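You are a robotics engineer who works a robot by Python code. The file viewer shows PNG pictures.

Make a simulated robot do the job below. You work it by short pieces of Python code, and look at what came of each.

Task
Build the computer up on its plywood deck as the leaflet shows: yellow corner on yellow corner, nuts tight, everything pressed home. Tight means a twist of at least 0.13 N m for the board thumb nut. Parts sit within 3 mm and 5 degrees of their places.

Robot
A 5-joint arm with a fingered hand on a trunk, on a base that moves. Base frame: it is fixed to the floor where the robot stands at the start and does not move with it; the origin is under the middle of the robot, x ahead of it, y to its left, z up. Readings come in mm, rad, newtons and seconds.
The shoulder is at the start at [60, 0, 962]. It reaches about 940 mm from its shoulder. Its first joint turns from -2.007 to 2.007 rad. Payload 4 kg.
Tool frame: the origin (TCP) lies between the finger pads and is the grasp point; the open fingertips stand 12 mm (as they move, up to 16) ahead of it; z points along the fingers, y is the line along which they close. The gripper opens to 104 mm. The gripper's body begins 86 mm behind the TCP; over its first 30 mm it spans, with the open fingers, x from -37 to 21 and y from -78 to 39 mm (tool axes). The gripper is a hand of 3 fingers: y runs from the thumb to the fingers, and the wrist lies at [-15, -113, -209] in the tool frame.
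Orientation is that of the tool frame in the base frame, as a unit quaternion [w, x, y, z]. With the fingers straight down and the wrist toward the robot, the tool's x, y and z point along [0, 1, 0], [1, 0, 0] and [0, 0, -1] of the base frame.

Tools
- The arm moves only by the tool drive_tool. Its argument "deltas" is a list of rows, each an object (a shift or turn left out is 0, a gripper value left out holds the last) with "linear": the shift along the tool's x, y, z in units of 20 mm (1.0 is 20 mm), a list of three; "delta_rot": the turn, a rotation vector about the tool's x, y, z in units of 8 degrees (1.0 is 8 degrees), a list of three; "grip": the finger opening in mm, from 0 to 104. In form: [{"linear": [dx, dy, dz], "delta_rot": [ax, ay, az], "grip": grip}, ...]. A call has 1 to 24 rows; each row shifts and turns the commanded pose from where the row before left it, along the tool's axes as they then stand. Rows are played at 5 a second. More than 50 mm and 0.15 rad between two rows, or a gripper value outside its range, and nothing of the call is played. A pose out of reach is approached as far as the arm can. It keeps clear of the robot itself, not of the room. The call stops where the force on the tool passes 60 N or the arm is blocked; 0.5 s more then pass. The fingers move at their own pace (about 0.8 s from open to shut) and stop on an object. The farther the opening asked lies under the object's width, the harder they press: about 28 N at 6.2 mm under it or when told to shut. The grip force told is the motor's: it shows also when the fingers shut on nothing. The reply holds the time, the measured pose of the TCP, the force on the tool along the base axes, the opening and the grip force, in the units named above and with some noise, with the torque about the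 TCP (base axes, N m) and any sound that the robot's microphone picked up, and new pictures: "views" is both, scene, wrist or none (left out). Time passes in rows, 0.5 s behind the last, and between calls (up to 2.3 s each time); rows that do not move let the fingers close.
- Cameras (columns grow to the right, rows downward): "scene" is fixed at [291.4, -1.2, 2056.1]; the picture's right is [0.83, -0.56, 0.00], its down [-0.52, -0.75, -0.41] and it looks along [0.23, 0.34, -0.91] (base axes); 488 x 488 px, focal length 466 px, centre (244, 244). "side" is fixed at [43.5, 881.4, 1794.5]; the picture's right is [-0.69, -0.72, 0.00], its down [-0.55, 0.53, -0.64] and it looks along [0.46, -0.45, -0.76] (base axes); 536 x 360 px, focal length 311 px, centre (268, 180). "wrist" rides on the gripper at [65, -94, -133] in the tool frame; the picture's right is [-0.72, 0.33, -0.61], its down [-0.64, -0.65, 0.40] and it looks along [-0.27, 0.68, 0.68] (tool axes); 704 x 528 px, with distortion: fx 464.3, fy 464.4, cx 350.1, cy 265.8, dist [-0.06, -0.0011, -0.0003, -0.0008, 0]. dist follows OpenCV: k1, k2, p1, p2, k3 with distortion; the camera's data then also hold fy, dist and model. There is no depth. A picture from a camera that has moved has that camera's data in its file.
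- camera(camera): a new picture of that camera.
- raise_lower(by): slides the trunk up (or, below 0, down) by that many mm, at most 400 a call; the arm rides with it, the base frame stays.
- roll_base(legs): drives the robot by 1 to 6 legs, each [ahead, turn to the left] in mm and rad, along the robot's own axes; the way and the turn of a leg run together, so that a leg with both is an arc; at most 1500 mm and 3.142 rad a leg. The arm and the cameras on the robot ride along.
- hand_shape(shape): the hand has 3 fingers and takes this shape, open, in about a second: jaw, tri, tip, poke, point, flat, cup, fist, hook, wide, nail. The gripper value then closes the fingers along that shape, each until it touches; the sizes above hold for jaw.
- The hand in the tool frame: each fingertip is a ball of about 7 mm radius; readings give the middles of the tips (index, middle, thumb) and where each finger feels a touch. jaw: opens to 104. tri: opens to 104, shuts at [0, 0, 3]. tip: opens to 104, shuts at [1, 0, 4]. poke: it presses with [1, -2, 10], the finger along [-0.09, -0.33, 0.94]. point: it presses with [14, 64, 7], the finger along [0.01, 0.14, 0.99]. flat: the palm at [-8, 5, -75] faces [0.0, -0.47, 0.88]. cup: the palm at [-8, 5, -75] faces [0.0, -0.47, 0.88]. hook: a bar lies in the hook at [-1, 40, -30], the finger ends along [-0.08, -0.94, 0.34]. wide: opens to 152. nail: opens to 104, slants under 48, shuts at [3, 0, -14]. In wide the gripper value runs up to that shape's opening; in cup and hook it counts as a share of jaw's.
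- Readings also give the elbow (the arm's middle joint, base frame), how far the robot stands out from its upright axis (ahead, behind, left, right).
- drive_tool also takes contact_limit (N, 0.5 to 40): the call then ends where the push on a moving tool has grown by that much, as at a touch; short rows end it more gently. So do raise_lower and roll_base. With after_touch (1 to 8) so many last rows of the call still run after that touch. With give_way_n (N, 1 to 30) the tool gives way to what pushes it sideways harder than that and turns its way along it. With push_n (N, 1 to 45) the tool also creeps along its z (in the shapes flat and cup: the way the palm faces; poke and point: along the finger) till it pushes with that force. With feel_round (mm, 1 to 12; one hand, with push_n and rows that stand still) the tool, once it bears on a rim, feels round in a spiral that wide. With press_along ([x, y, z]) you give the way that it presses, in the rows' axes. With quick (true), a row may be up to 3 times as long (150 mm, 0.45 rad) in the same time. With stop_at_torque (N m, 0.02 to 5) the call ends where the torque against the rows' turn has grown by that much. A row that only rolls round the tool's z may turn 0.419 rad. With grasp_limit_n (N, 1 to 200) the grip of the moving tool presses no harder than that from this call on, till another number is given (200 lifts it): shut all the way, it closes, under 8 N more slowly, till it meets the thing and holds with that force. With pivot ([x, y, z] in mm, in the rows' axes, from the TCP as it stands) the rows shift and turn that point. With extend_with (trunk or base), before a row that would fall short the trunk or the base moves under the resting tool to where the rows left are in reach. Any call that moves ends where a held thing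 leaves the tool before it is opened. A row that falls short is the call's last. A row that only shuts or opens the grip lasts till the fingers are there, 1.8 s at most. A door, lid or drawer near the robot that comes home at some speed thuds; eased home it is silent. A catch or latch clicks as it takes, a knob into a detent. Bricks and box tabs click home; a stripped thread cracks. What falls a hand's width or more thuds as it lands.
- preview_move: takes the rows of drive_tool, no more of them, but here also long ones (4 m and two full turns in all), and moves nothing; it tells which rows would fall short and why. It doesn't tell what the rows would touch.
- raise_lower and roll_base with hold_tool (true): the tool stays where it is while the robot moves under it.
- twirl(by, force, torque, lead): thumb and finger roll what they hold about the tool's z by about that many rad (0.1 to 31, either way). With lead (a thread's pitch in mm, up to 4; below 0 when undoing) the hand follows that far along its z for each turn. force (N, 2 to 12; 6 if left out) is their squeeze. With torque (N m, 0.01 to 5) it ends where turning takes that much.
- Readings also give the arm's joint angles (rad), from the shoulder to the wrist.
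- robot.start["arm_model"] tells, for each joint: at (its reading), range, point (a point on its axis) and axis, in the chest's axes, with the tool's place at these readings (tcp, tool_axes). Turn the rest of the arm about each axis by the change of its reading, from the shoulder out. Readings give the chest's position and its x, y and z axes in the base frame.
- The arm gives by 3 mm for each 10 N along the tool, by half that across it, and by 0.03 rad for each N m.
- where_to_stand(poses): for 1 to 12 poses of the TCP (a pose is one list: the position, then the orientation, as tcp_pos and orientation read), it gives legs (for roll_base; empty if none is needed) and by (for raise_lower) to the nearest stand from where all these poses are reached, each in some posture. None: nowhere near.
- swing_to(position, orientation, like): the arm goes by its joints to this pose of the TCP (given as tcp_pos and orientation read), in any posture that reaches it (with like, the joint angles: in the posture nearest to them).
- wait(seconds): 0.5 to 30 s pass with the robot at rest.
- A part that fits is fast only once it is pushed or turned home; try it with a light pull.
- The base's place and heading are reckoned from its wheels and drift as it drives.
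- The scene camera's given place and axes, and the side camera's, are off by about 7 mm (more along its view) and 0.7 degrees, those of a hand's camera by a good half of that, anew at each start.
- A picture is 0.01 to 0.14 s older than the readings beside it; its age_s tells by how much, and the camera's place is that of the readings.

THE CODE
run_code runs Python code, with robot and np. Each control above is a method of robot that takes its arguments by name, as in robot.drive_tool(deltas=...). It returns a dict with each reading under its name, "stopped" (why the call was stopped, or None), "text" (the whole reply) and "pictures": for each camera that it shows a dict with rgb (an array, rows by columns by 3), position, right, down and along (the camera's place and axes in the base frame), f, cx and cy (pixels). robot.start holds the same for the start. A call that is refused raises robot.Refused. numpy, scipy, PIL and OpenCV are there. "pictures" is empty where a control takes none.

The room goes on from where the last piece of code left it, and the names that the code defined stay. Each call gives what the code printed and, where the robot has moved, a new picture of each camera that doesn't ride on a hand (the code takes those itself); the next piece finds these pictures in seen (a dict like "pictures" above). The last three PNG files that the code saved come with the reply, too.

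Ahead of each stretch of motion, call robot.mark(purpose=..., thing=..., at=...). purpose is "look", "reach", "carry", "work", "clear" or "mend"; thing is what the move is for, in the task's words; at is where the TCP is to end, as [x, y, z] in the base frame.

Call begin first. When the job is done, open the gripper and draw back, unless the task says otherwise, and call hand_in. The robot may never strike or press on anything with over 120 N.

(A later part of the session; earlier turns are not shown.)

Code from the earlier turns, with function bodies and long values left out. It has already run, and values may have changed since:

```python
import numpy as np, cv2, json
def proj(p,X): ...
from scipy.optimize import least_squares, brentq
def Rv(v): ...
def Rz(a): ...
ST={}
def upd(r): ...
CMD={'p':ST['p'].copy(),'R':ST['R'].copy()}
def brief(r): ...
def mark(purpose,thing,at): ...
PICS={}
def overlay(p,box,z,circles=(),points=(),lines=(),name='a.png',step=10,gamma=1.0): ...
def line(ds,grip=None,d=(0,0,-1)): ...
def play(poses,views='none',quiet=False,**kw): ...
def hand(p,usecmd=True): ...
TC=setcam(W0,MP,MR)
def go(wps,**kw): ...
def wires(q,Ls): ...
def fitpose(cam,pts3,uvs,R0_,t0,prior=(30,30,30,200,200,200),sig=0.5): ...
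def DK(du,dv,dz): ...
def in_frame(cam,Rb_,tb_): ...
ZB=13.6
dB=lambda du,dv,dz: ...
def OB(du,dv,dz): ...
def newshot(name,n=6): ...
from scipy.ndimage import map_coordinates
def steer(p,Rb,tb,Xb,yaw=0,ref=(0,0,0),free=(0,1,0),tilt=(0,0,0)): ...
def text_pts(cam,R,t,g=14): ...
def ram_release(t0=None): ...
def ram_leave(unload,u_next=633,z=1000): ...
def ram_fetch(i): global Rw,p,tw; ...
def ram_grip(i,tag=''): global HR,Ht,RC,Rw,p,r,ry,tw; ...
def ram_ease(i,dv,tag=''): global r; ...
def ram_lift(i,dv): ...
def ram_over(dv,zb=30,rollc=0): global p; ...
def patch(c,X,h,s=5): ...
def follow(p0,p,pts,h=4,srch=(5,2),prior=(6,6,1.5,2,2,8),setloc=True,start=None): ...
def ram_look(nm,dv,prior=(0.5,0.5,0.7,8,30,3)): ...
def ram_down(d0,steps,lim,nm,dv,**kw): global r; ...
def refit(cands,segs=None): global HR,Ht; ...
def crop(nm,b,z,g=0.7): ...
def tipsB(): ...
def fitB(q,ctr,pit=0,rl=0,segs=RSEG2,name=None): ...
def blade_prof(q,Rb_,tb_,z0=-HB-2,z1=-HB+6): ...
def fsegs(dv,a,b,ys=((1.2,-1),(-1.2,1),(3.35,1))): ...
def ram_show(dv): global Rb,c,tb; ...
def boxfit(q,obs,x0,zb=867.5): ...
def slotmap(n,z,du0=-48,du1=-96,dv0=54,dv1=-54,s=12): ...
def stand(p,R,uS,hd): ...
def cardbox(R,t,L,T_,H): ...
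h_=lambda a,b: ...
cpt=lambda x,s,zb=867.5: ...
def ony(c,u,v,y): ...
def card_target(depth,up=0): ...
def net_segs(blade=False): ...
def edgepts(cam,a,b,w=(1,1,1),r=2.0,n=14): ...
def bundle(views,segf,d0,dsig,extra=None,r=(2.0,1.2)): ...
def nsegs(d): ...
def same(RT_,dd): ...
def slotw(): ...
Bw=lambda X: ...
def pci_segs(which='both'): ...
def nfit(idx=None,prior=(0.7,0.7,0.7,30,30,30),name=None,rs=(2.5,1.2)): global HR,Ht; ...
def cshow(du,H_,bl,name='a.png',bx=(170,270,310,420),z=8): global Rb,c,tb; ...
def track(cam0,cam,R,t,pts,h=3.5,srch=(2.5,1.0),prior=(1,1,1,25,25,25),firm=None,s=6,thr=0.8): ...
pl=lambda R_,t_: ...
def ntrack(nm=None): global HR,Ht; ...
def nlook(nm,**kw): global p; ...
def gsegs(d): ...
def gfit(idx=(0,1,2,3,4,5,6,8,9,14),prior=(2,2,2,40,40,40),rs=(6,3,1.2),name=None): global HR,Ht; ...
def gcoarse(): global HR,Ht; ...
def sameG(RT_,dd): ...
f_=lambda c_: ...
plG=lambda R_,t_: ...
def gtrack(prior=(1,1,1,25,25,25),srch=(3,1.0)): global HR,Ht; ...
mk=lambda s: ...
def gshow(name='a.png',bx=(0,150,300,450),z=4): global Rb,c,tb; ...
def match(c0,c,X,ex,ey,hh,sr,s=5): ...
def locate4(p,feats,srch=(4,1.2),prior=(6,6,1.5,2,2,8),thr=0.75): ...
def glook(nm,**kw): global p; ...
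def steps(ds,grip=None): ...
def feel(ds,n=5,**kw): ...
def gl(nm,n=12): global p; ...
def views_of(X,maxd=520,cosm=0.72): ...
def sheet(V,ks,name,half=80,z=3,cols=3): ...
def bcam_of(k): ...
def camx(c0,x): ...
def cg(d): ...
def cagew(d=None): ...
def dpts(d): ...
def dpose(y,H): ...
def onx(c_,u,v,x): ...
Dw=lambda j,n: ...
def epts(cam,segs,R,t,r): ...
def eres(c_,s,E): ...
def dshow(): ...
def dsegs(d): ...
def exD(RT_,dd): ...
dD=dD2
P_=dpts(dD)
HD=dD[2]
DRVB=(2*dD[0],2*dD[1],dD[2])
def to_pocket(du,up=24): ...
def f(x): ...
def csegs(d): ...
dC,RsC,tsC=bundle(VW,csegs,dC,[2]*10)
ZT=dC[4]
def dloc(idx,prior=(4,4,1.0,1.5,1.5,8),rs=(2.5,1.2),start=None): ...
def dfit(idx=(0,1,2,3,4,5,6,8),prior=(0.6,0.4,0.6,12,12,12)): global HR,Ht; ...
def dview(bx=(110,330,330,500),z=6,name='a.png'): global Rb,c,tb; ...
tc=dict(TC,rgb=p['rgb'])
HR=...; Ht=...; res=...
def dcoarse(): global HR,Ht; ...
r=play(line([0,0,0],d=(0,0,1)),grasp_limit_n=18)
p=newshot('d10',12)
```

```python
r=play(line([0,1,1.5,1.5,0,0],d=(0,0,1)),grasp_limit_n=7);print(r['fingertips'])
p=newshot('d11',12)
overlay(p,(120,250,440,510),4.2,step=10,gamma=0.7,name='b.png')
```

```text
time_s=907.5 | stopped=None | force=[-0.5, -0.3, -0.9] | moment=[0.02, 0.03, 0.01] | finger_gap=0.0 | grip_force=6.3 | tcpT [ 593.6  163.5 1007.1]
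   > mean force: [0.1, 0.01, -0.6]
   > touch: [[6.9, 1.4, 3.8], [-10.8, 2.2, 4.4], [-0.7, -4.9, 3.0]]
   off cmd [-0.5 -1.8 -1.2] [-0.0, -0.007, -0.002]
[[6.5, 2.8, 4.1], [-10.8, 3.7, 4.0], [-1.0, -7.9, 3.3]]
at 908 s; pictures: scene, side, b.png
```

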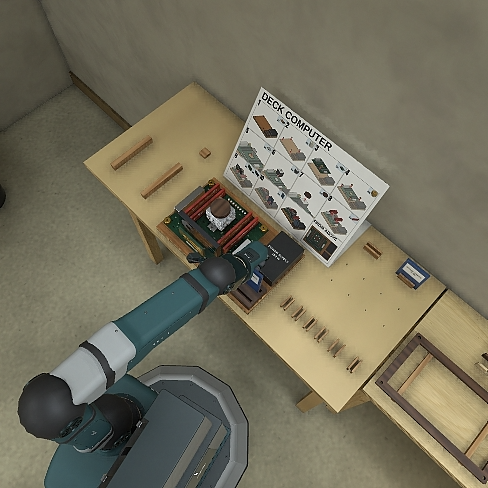

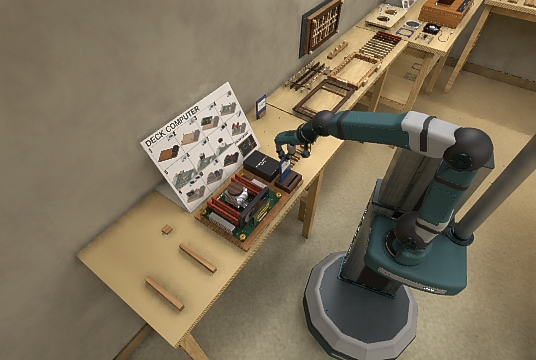

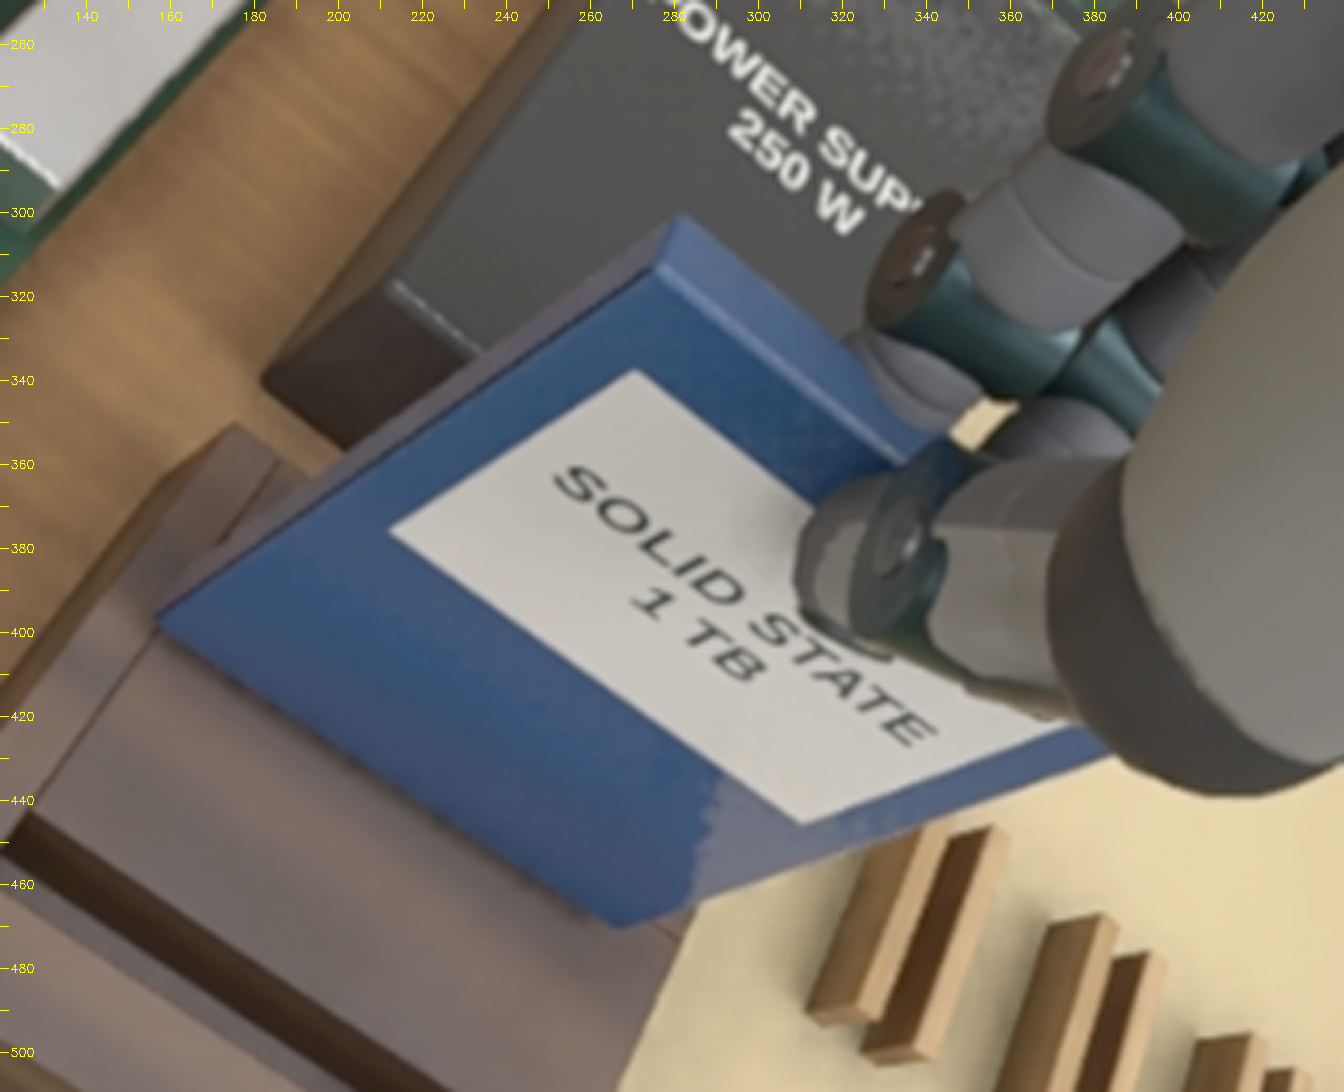

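```python
tc=dict(TC,rgb=p['rgb'])
u_=lambda X,Y:(120+X/4.2-0.4,250+Y/4.2-0.4)
HR,Ht,res=fitpose(tc,[P_[n] for n in('bL','bR','TL','BL','BR','tLB','tLF')],[u_(*z) for z in[(156,620),(621,930),(636,368),(387,531),(803,825),(681,214),(652,265)]],HR,Ht,prior=(5,5,5,250,250,250));print(res)
dfit((0,1,2,3,4,5,6,8,9),prior=(3,3,3,50,50,50));dloc((4,6,8,9,10,11));dview(bx=(140,350,310,490),z=5)
r=upd(robot.wait(seconds=1));brief(r);print(r['fingertips'])
p=newshot('d12',12);dcoarse();dfit((0,1,2,3,4,5,6,8,9),prior=(3,3,3,50,50,50));dloc((4,6,8,9,10,11));dview(bx=(120,250,440,510),z=4.2,name='b.png')
```

```text
[-0.2  0.1  0.2  0.3 -1.  -0.1  0.1 -0.6  0.  -0.2  0.1 -0.1  0.2  1. ]
  edgefit 102 of 108 med [ 0.   0.2  0.  -0.1 -0.3 -0.  -0.1 -0.  -0.6] shift [-0.2 -0.3 -0.5  1.9 10.2 -5.4] sd [0.2 0.3 0.5 2.  2.  3.1]
  in hand [-1.84, -1.81, -4.58] rot [7.19, 2.18, -1.64] tips in drive [[-7.9, 5.9, -8.3], [9.4, 6.3, -7.5], [-0.7, -5.0, -8.6]]
  cage: [-0.2, 0.3, -0.2, -0.1, 0.1, 0.2] shift [ 0.6  0.3  0.8  1.3 -0.3 -0.1] hand [ -52.  -184.6  113.2]
  top [ -54.  -186.4  117.8] rot du,dv,z [1.03, 4.72, 2.39] foot left,mid,right [[-63.49, -150.37, 20.47], [-62.08, -184.77, 19.79], [-60.68, -219.16, 19.11]]
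time_s=908.5 | stopped=None | force=[0.4, 0.2, -0.2] | moment=[-0.03, -0.01, 0.0] | finger_gap=0.0 | grip_force=6.7 | tcpT [ 593.5  163.5 1007. ]
   > mean force: [-0.05, 0.38, -0.35]
   > touch: [[6.8, 0.7, 4.0], [-11.3, 1.8, 4.4], [-1.0, -4.4, 2.5]]
[[6.5, 2.8, 4.1], [-10.9, 4.5, 4.6], [-1.1, -6.3, 2.6]]
  edgefit 103 of 108 med [ 0.   0.2 -0.   0.  -0.3 -0.1 -0.2  0.  -0.7] shift [  0.2   0.1   0.2  -8.7 -10.6   4.7] sd [0.2 0.3 0.5 2.  2.1 3. ]
  in hand [-1.76, -1.69, -4.32] rot [6.62, 2.45, -3.41] tips in drive [[-7.6, 5.9, -8.2], [9.9, 6.6, -7.8], [-0.6, -3.7, -7.4]]
  cage: [-0.1, 0.2, -0.2, -0.1, 0.1, 0.1] shift [-0.  -0.   0.7  1.2 -0.3  0.2] hand [ -52.  -184.6  113. ]
  top [ -53.9 -186.3  117.3] rot du,dv,z [1.26, 4.18, 4.17] foot left,mid,right [[-63.6, -150.07, 20.15], [-61.12, -184.39, 19.3], [-58.65, -218.72, 18.45]]
at 909 s; pictures: scene, side, a.png, b.png
```

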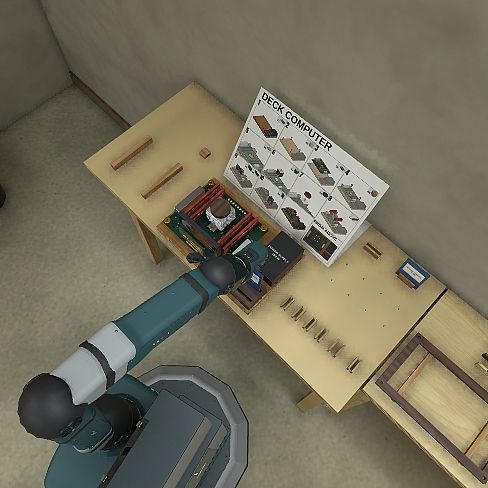

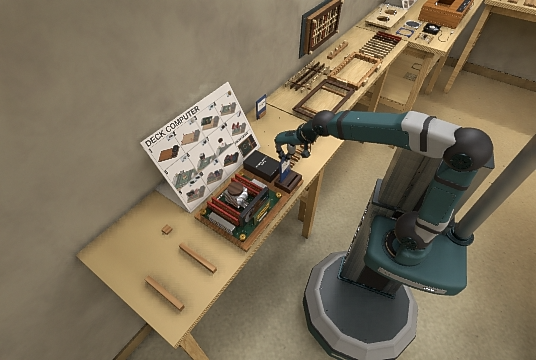

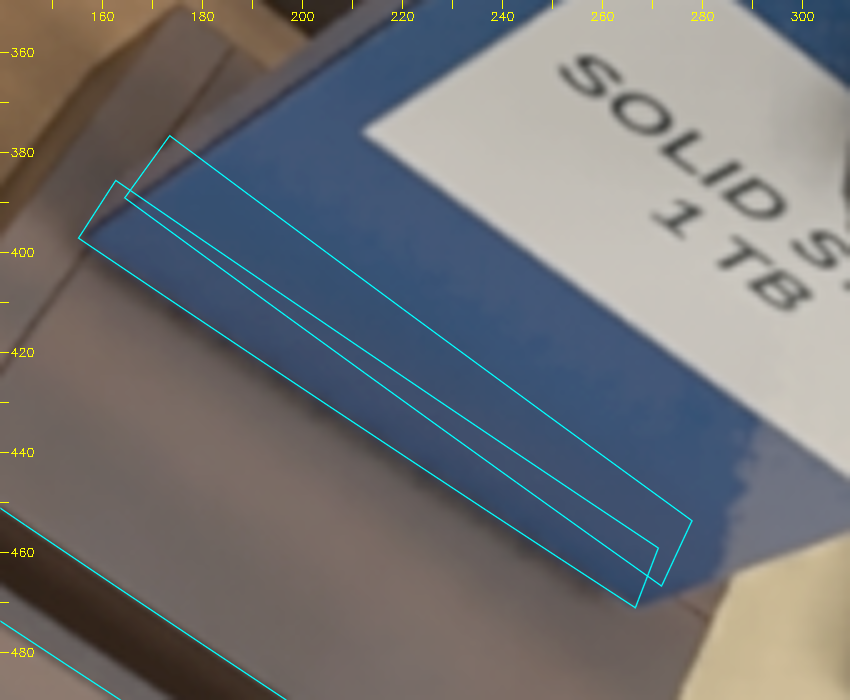

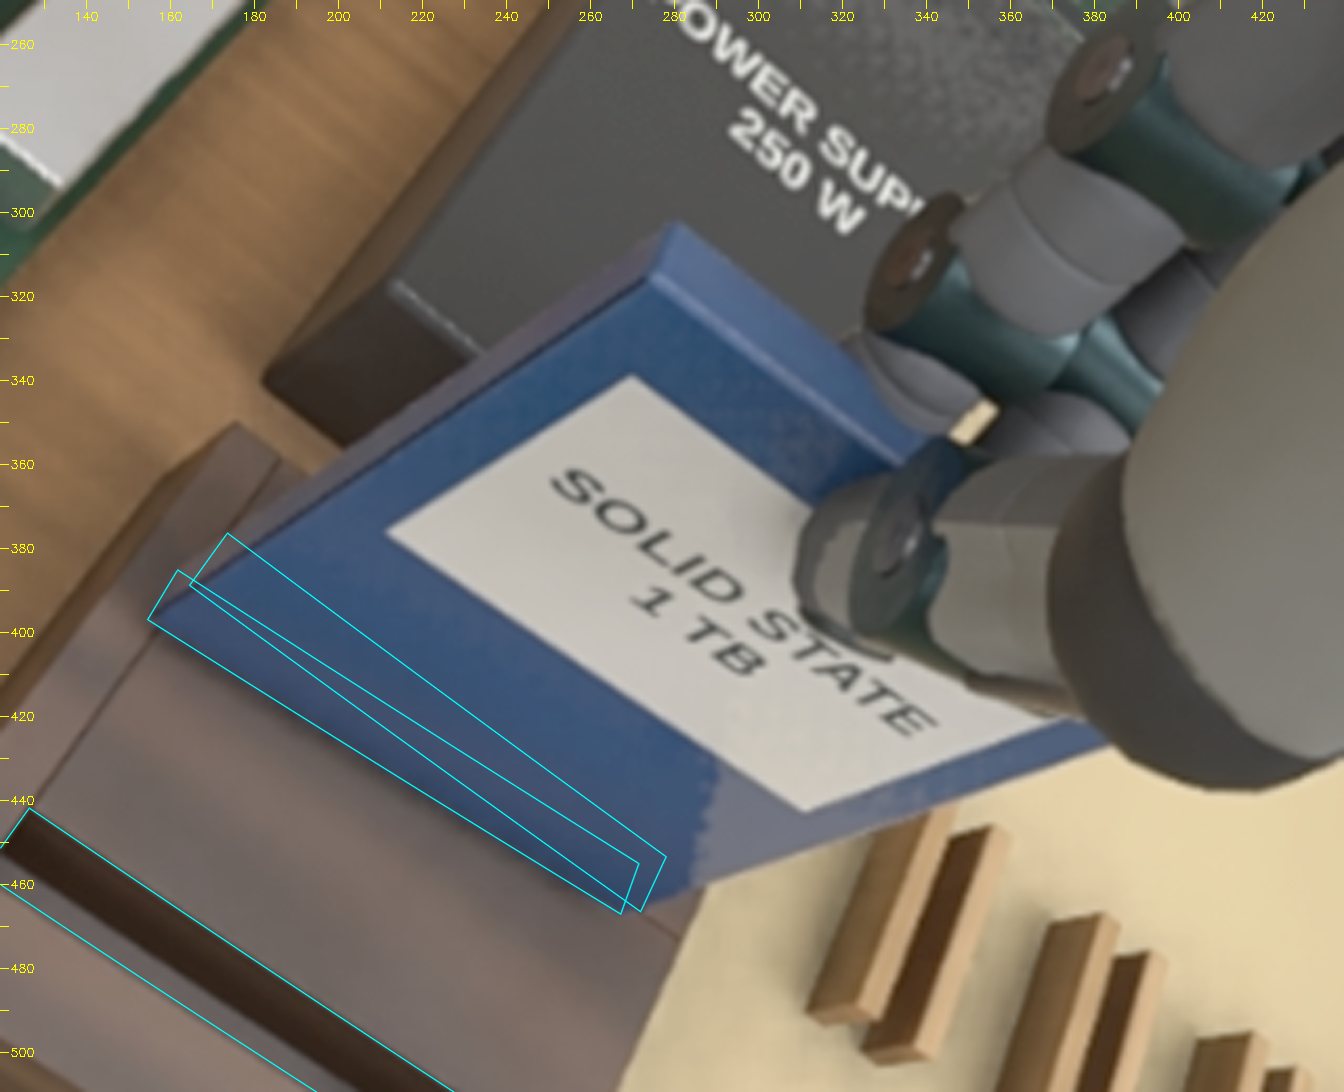

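```python
mark('mend','drive',CMD['p']+dB(-15.5,-3,-9))
r=play(steps([dB(-5,-2,-2),dB(-3.5,-1,-3.5),dB(-1,0,-2.5),dB(-3,0,-0.5),dB(-3,0,-0.3),dB(0,0,0)]));print(r['fingertips'])
p=newshot('d13',12);dcoarse();dfit((0,1,2,3,4,5,6,8,9),prior=(3,3,3,50,50,50));dloc((4,6,8,10,11,2));dview(bx=(120,250,440,510),z=4.2,name='b.png')
```

```text
time_s=909.9 | stopped=None | force=[-0.4, 0.6, 7.6] | moment=[0.01, -0.04, 0.0] | finger_gap=0.0 | grip_force=6.7 | tcpT [ 579.2  162.5 1001.4]
   > touch: [[5.9, 1.3, 3.5], [-13.0, 2.8, 7.3], [-1.7, -4.7, 4.0]]
   off cmd [ 0.6 -0.9  1.9] [-0.004, -0.012, -0.003]
[[6.5, 2.8, 4.1], [-10.9, 4.5, 4.6], [-1.9, -7.1, 2.2]]
  edgefit 105 of 108 med [ 0.   0.1 -0.1 -0.1  0.1  0.1 -0.3  0.1 -0.7] shift [-0.6 -0.8 -1.2 -1.7 25.3  5.1] sd [0.2 0.3 0.6 1.9 2.4 3.1]
  in hand [-2.14, -1.74, -5.62] rot [3.67, 1.64, -6.11] tips in drive [[-7.8, 6.0, -9.6], [9.7, 5.9, -9.6], [-0.6, -4.8, -8.2]]
  cage: [-0.1, 0.2, -0.3, 0.1, 0.1, 0.0] shift [ 0.4  0.2  2.5  0.3 -0.1 -1.5] hand [ -66.7 -187.2  108. ]
  top [ -68.7 -189.2  113.6] rot du,dv,z [0.13, 0.99, 6.71] foot left,mid,right [[-74.43, -154.91, 15.38], [-70.4, -189.1, 15.27], [-66.38, -223.29, 15.15]]
at 910 s; pictures: scene, side, b.png
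```

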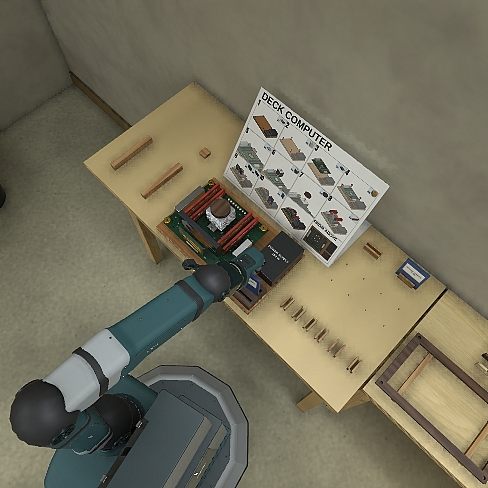

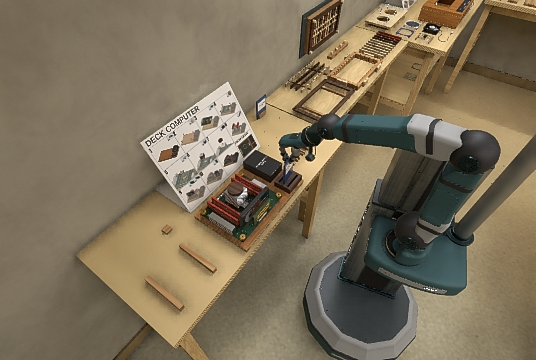

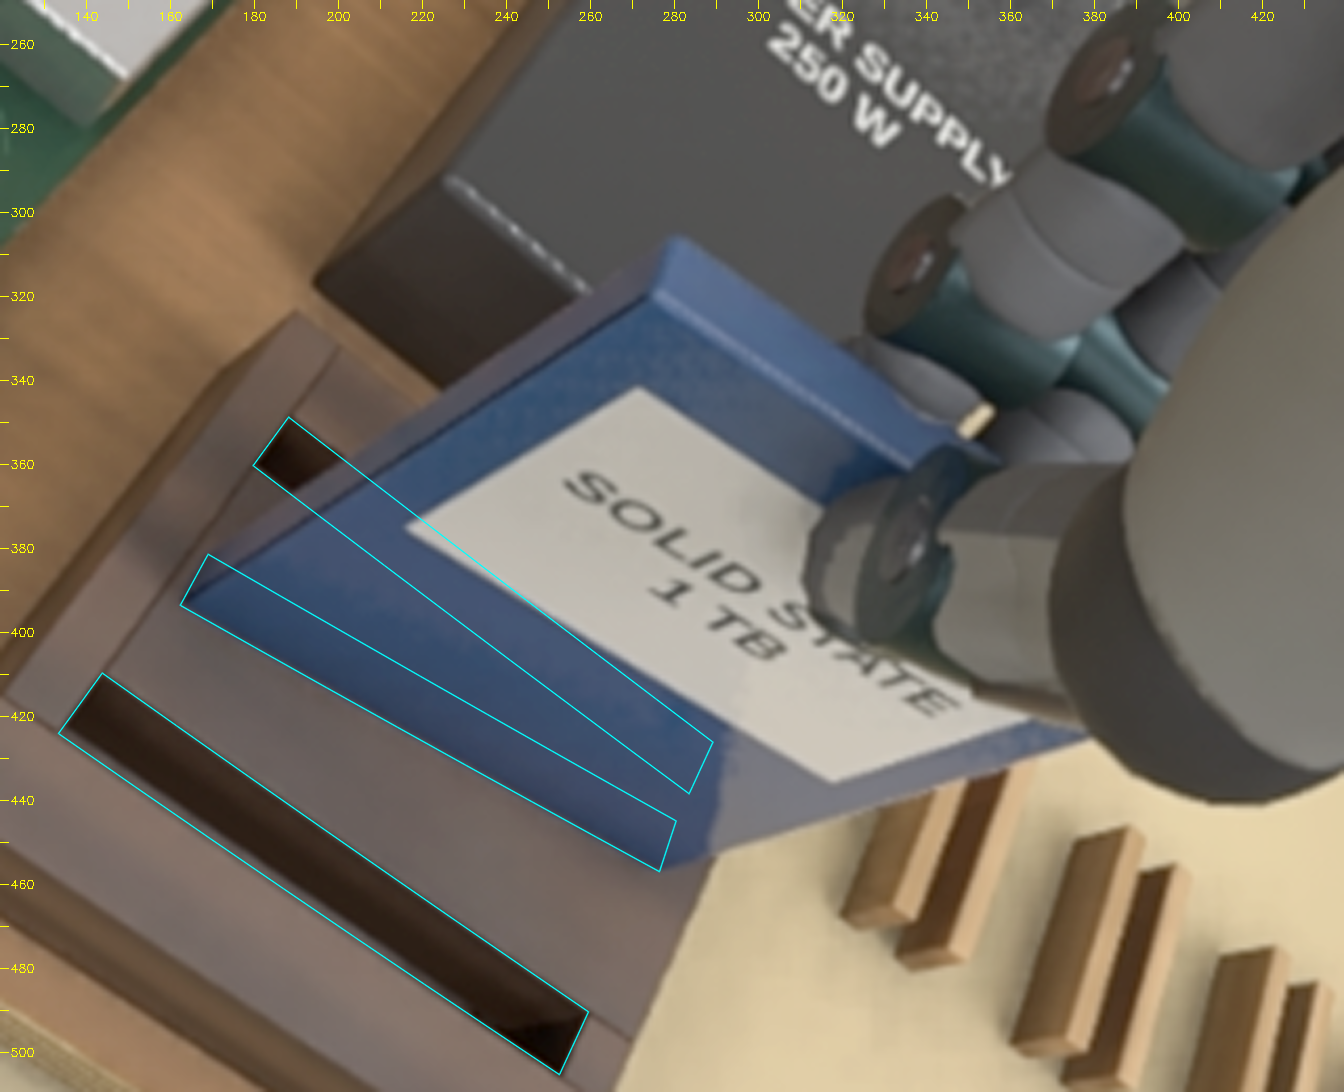

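```python
p1=CMD['p']+dB(-1.0,-0.5,0.5)
r=play([(p1,CMD['R'],13),(p1,CMD['R'],13)]);print(r['fingertips'])
p=newshot('d14',16);dcoarse();dfit((0,1,2,3,4,5,6,8,9),prior=(3,3,3,50,50,50));dloc((4,6,8,10,11,2));dview(bx=(120,250,440,510),z=4.2,name='b.png')
```

```text
time_s=910.8 | stopped=None | force=[-0.2, 0.4, -0.2] | moment=[0.0, 0.02, 0.01] | finger_gap=13.5 | grip_force=0.1 | tcpT [577.  162.  999.8]
   off cmd [-0.5 -1.2 -0.2] [-0.003, -0.004, -0.005]
[[6.8, 9.3, 2.7], [-11.0, 14.0, 3.5], [-1.8, -15.8, 2.8]]
  edgefit 86 of 108 med [ 0.   1.3 -0.  -0.6 -0.1  0.1 -0.   0.1  1. ] shift [  0.8  -1.2  -3.6   0.5  -2.7 -29.6] sd [0.2 0.4 0.7 2.4 2.2 3. ]
  in hand [-1.33, -2.23, -9.21] rot [2.2, 1.44, -5.82] tips in drive [[-6.6, 12.7, -11.6], [11.6, 15.6, -11.8], [-0.6, -13.1, -12.5]]
  cage: [-0.1, 0.2, -0.3, 0.1, 0.0, 0.1] shift [-0.3  0.4  1.1  0.3  0.   0.5] hand [ -68.3 -187.4  105. ]
  top [ -70.9 -188.5  114.2] rot du,dv,z [0.03, -0.1, 6.44] foot left,mid,right [[-74.58, -154.25, 15.88], [-70.72, -188.46, 15.86], [-66.86, -222.67, 15.84]]
at 911 s; pictures: scene, side, b.png
```

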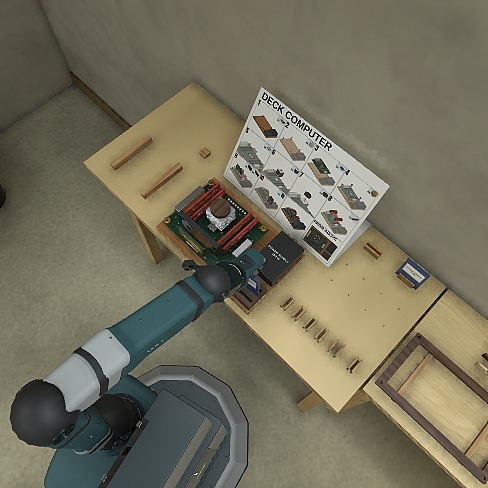

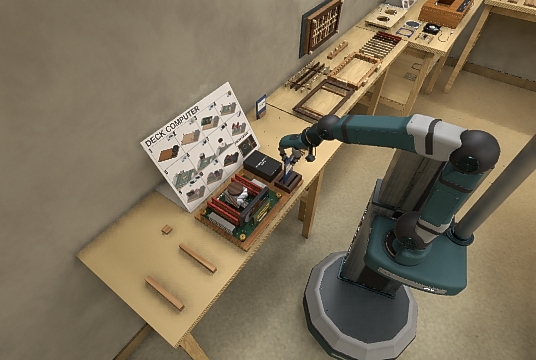

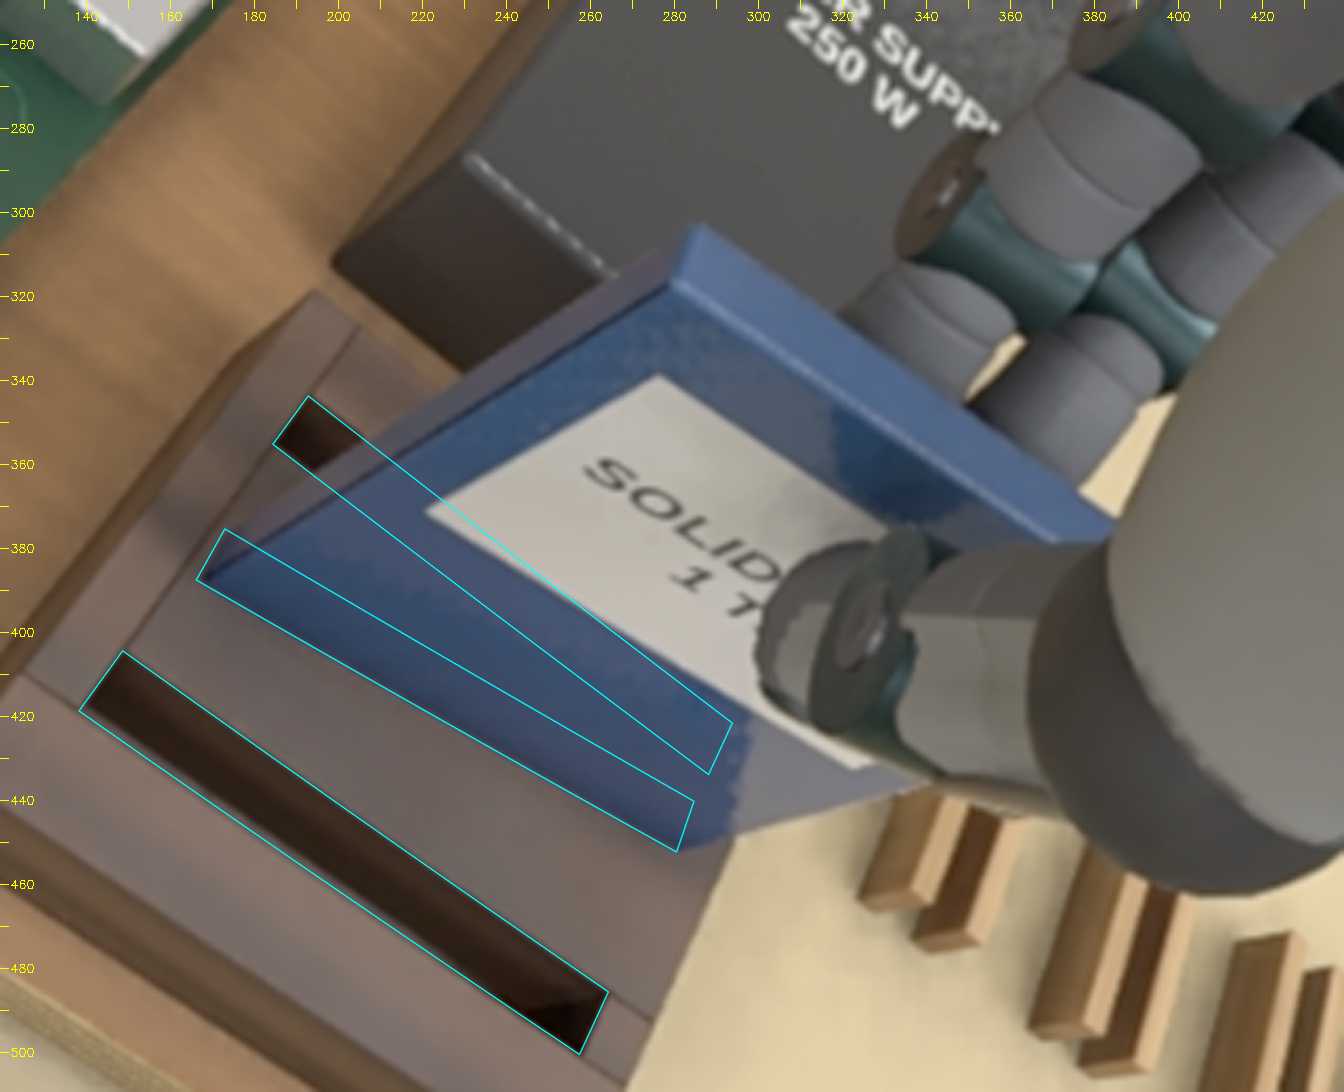

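```python
def stand_fit(k,idx,x0,zf):
    c_=dict(PICS[k]['bcam'],rgb=PICS[k]['rgb']);x=np.array(x0,float)
    pose=lambda x:(Rz(-np.pi/2+x[2]/1000),np.array([x[0],x[1],zf+HD*(1+x[3]/1000)]))
    for r_ in(3,1.5,1.2):
        S=[dsegs(dD*(1+x[3]/1000))[i] for i in idx];E=epts(c_,S,*pose(x),r_)
        g=lambda x:[eres(in_frame(c_,*pose(x)),dsegs(dD*(1+x[3]/1000))[i],e) for i,e in zip(idx,E) if len(e)]
        so=least_squares(lambda x:np.hstack(g(x))/0.5,x,loss='soft_l1');x=so.x
    print(k,np.round(x,2).tolist(),[round(float(np.median(e)),1) for e in g(x)]);return x,pose(x)
xs,(Rb,tb)=stand_fit('d14',(0,1,2,4,5,6,8,9,10),(-69.6,-189.2,112,12),ZT)
# how the hand's height by the cage compares with the arm's own reading
for k in['d5','d6','d7','d8','d11','d12','d13','d14']: print(k,round(PICS[k]['bp'][2],1),round(hand(PICS[k])[0][2]-DK(0,0,ZB)[2],1))
print('tips',np.round([Rb.T@(p['bp']+p['bR']@np.array(t_)-tb) for t_ in p['tips']],1).tolist())
c=p['bcam'];overlay(p,(150,280,400,470),5.5,step=10,gamma=0.7,lines=wires(c,cardbox(Rb,tb,*(np.array(DRVB)*(1+xs[3]/1000)))))
```

```text
d14 [-69.21, -190.14, 122.07, 13.33] [0.1, -0.2, 0.2, -0.1, -0.1, 0.3, 0.1, 0.8, 0.0]
d5 126.7 126.4
d6 108.4 107.1
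d7 107.1 105.9
d8 109.3 108.7
d11 113.2 112.4
d12 113.0 112.3
d13 108.0 105.5
d14 105.0 103.9
tips [[-8.3, 11.3, -9.9], [9.9, 14.1, -10.1], [-2.5, -14.5, -10.8]]
at 911 s; pictures: a.png
```

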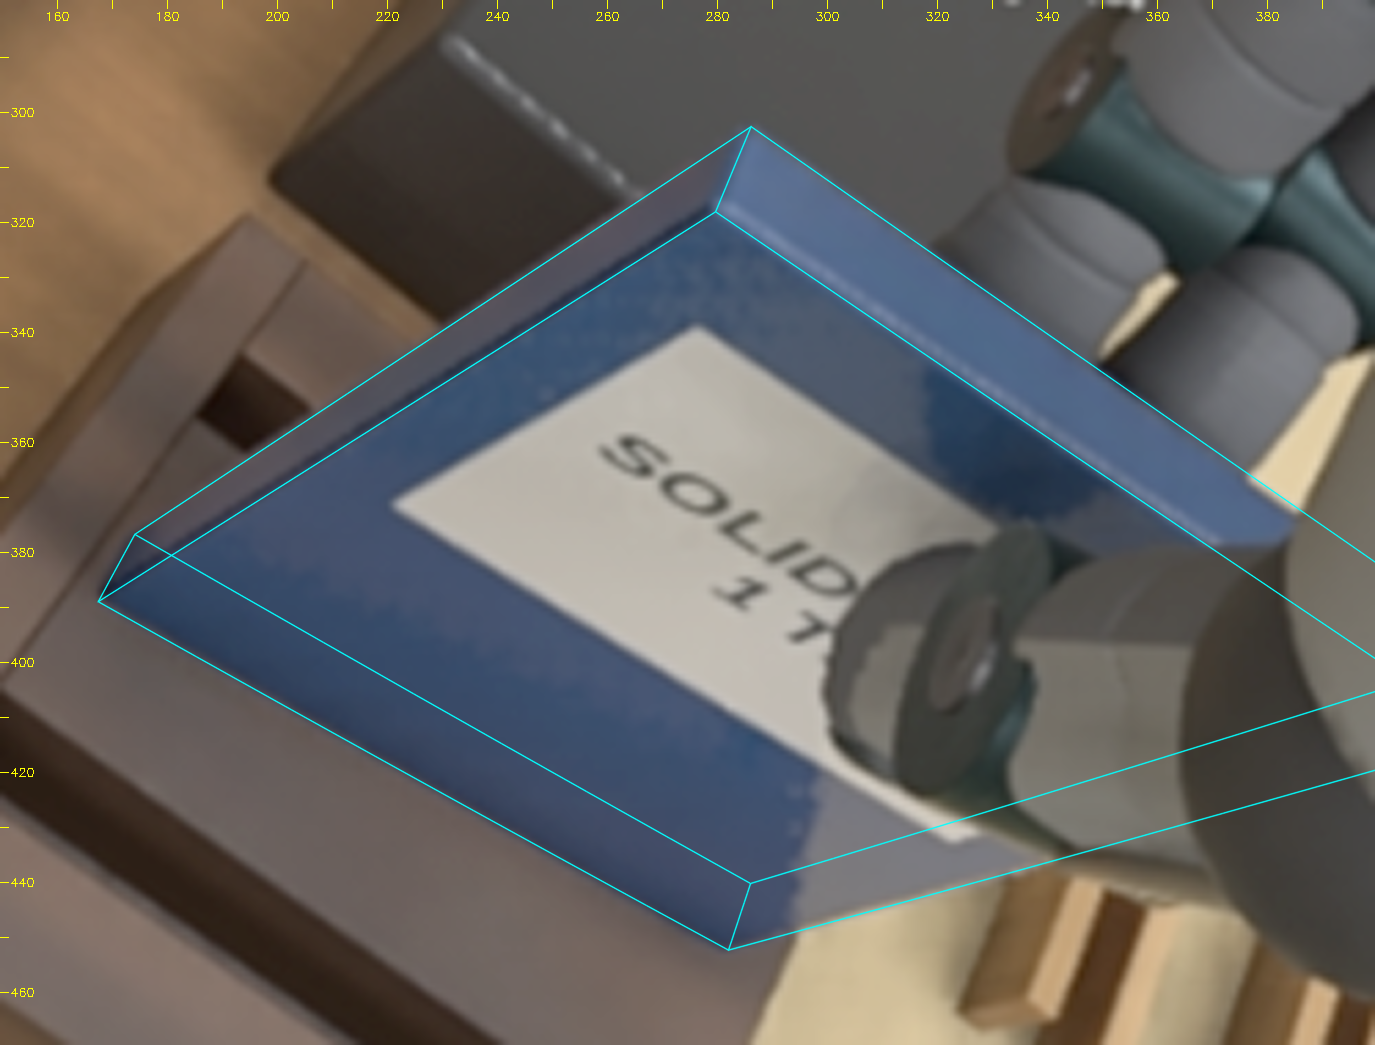

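```python
dD=dD*(1+xs[3]/1000);P_=dpts(dD);HD=dD[2];DRVB=(2*dD[0],2*dD[1],dD[2])
HR,Ht=p['bR'].T@Rb,p['bR'].T@(tb-p['bp']);dshow()
p1=CMD['p']+dB(0,0,-0.8)
r=play([(p1,CMD['R'],0),(p1,CMD['R'],0)],grasp_limit_n=7.9);print(r['fingertips'])
p=newshot('d15',12);dcoarse();dfit((0,1,2,3,4,5,6,8,10),prior=(3,3,3,50,50,50));dloc((4,6,8,10,11,2));dview(bx=(120,250,440,510),z=4.2,name='b.png')
```

```text
in hand [-2.93, -0.64, -7.39] rot [2.29, 1.42, -6.37] tips in drive [[-8.3, 11.3, -9.9], [9.9, 14.1, -10.1], [-2.5, -14.5, -10.8]]
time_s=911.9 | stopped=None | force=[0.6, 0.4, 0.4] | moment=[0.03, -0.02, -0.02] | finger_gap=4.2 | grip_force=8.0 | tcpT [576.9 161.9 999.3]
   > touch: [[6.1, 2.0, 4.3], [-10.4, 3.6, 3.9], [-0.6, -4.6, 2.9]]
   off cmd [-0.5 -1.3  0.1] [-0.003, -0.004, -0.005]
[[6.3, 6.2, 4.4], [-11.4, 8.3, 3.7], [0.0, -10.0, 2.9]]
  edgefit 104 of 108 med [ 0.   0.1 -0.1 -0.1 -0.1  0.1 -0.4  0.   0.1] shift [-0.1  0.  -0.1 -1.   0.9 -5.6] sd [0.2 0.4 0.6 2.  1.6 3.3]
  in hand [-3.09, -0.04, -7.51] rot [1.37, 1.52, -1.71] tips in drive [[-8.9, 6.8, -12.0], [8.9, 8.3, -10.8], [-3.1, -9.6, -10.7]]
  cage: [-0.1, 0.2, -0.3, 0.1, 0.0, 0.1] shift [-0.1  0.   1.4  0.3 -0.1 -0.7] hand [ -68.3 -187.4  104.7]
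  top [ -68.7 -190.3  112.3] rot du,dv,z [0.19, -0.98, 2.3] foot left,mid,right [[-68.38, -155.12, 12.77], [-66.98, -189.98, 12.66], [-65.58, -224.84, 12.56]]
at 912 s; pictures: scene, side, b.png
```

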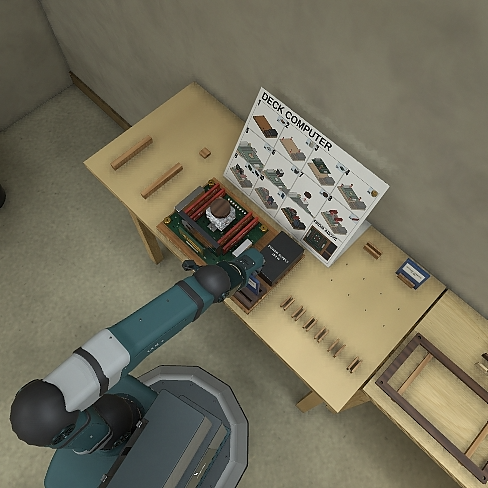

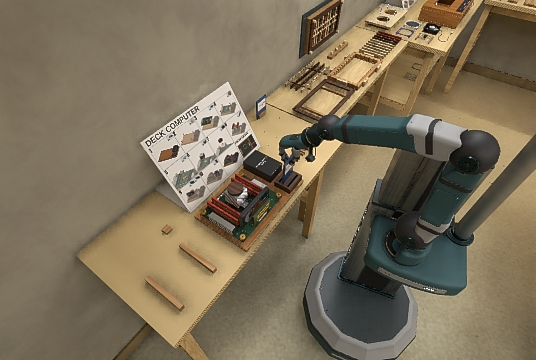

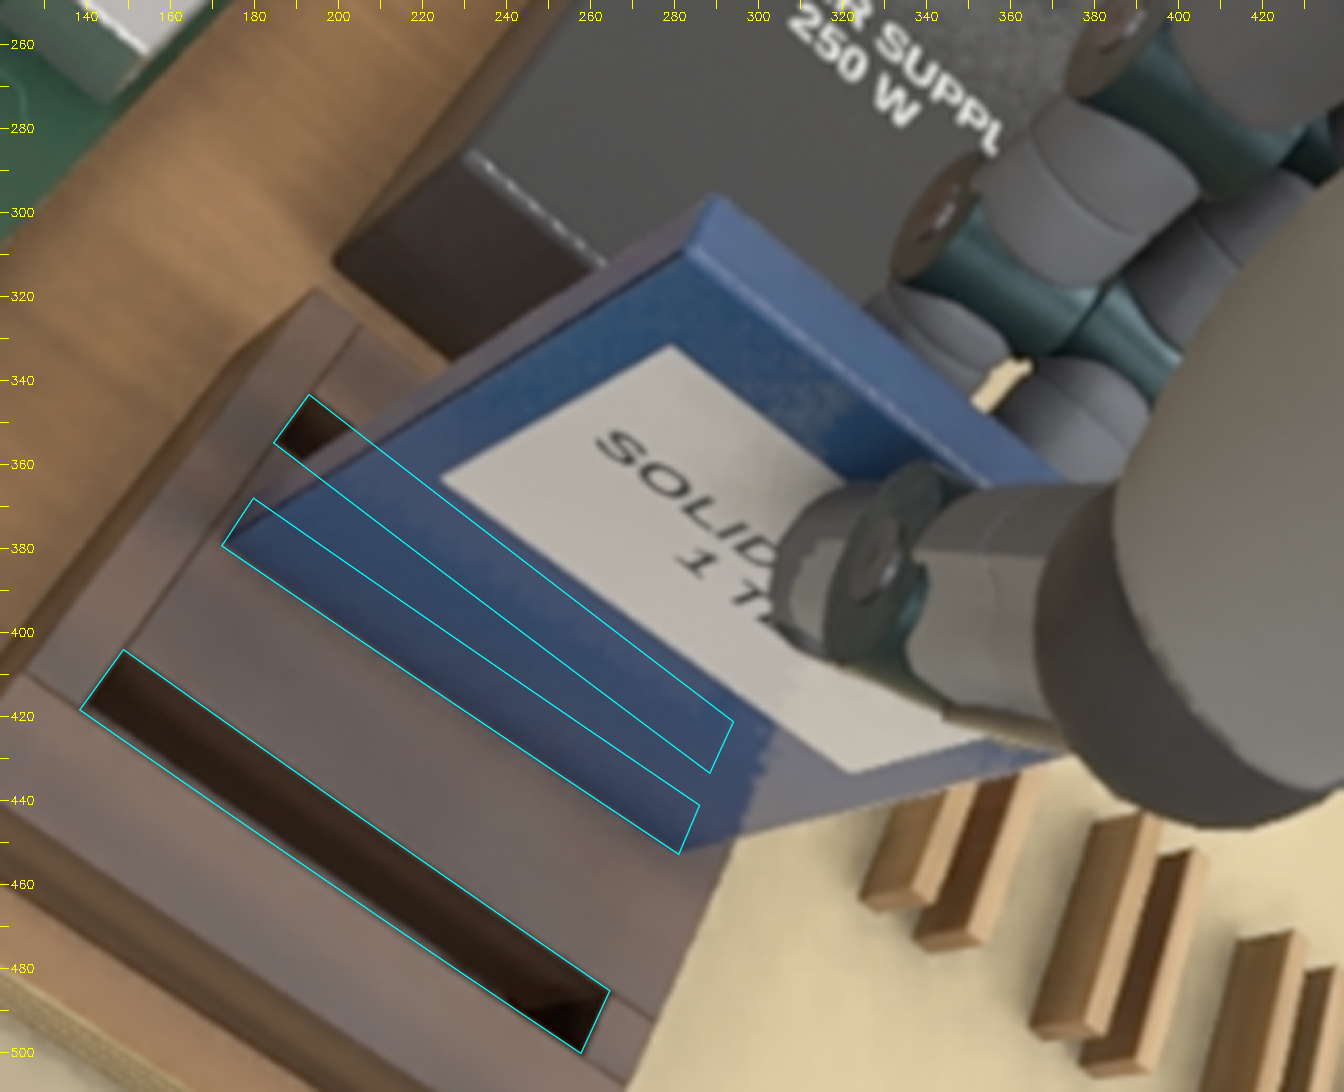

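```python
mark('carry','drive',OB(dC[6],dC[8],82))
r=play(steps([dB(0,0,2.5),dB(4,0.5,2.5),dB(5,0.5,0.5),dB(3.5,0.2,0)]),quiet=True);print(r['fingertips'],r['finger_gap'])
def dlook(nm,ci=(4,6,8,10,11,2),di=(0,1,2,3,4,5,6,8,10),prior=(1,1,1,25,25,25),coarse=False,**kw):
    global p
    p=newshot(nm,12)
    if coarse: dcoarse()
    dfit(di,prior=prior);dloc(ci);dview(**dict(dict(bx=(140,350,310,490),z=7),**kw))
dlook('d16',coarse=True,prior=(3,3,3,50,50,50))
```

```text
[[6.3, 6.2, 4.4], [-11.4, 8.3, 3.7], [0.0, -10.0, 2.9]] 3.0
  edgefit 108 of 108 med [-0.   0.1 -0.1 -0.1 -0.   0.1 -0.5  0.   0.1] shift [  0.1  -0.2   0.4 -14.8 -10.6  14.7] sd [0.2 0.4 0.6 2.1 1.5 3.4]
  in hand [-2.94, 0.18, -7.05] rot [2.54, 0.93, -1.83] tips in drive [[-8.8, 6.8, -11.3], [8.9, 8.3, -10.2], [-3.1, -9.6, -10.4]]
  cage: [-0.1, 0.2, -0.3, 0.1, 0.1, 0.1] shift [ 0.2 -0.5  0.4  0.2  0.   0.8] hand [ -55.8 -187.1  109.4]
  top [ -55.8 -189.9  116.5] rot du,dv,z [-0.37, 0.3, 2.42] foot left,mid,right [[-57.81, -155.65, 16.71], [-56.33, -190.51, 16.93], [-54.86, -225.36, 17.15]]
at 913 s; pictures: scene, side, a.png
```

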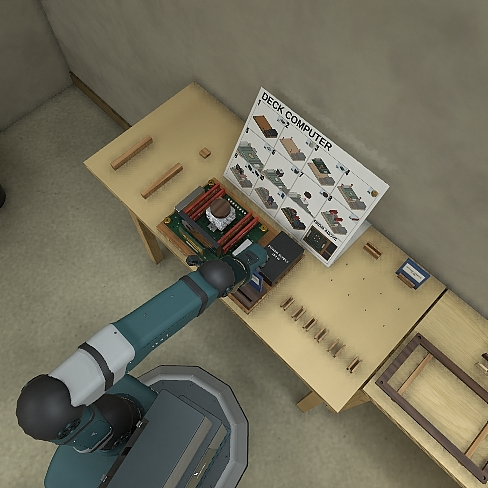

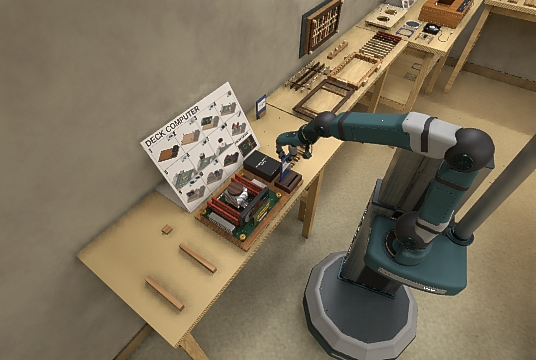

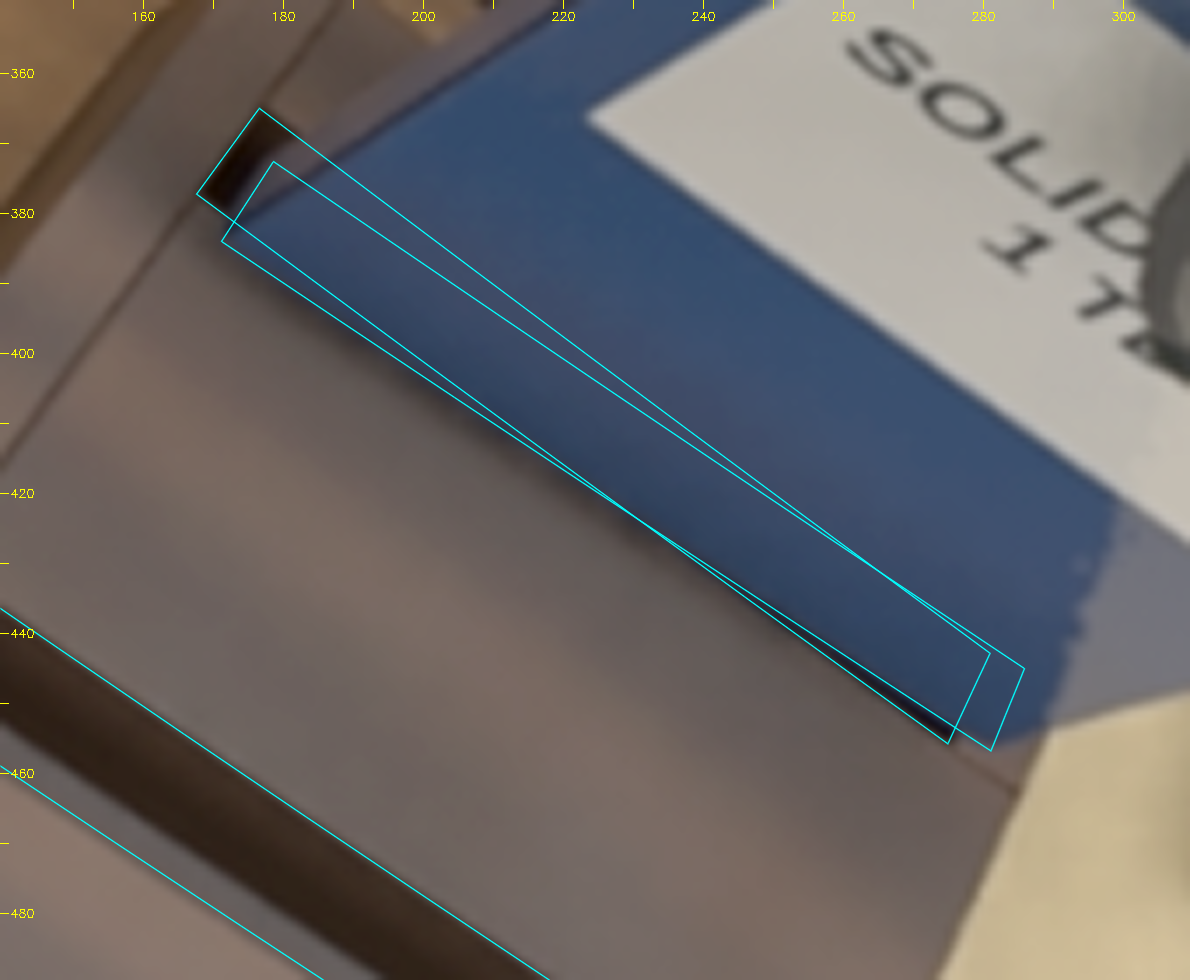

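```python
p1,al1,q1=steer(p,Rb,tb,(dC[6],dC[8],ZT+3.3),yaw=-np.pi/2,ref=(0,0,-HD),free=(0,1,0))
go([(p1,al1,q1)],step=3,rstep=0.02,quiet=True);print(ST['r']['finger_gap'])
dlook('d17')
```

```text
tilt deg 1.37 off -0.0002 move [ 2.  -0.8 -0.7]
3.0
  edgefit 102 of 108 med [-0.   0.1  0.1 -0.1 -0.8  0.1 -0.5 -0.1  0.2] shift [ 0.1  0.  -0.   3.  -1.9 -0.8] sd [0.2 0.3 0.5 1.9 1.8 3. ]
  in hand [-2.87, 0.22, -7.08] rot [2.71, 0.82, -1.87] tips in drive [[-8.8, 6.8, -11.3], [9.0, 8.3, -10.3], [-3.0, -9.6, -10.5]]
  cage: [-0.1, 0.2, -0.3, 0.1, 0.1, 0.1] shift [-0.6 -0.   1.   0.1 -0.  -0.6] hand [ -53.5 -187.9  109.3]
  top [ -53.7 -190.8  116.4] rot du,dv,z [1.09, -0.26, 0.26] foot left,mid,right [[-53.44, -154.07, 17.45], [-53.28, -188.95, 16.79], [-53.12, -223.84, 16.12]]
at 914 s; pictures: scene, side, a.png
```

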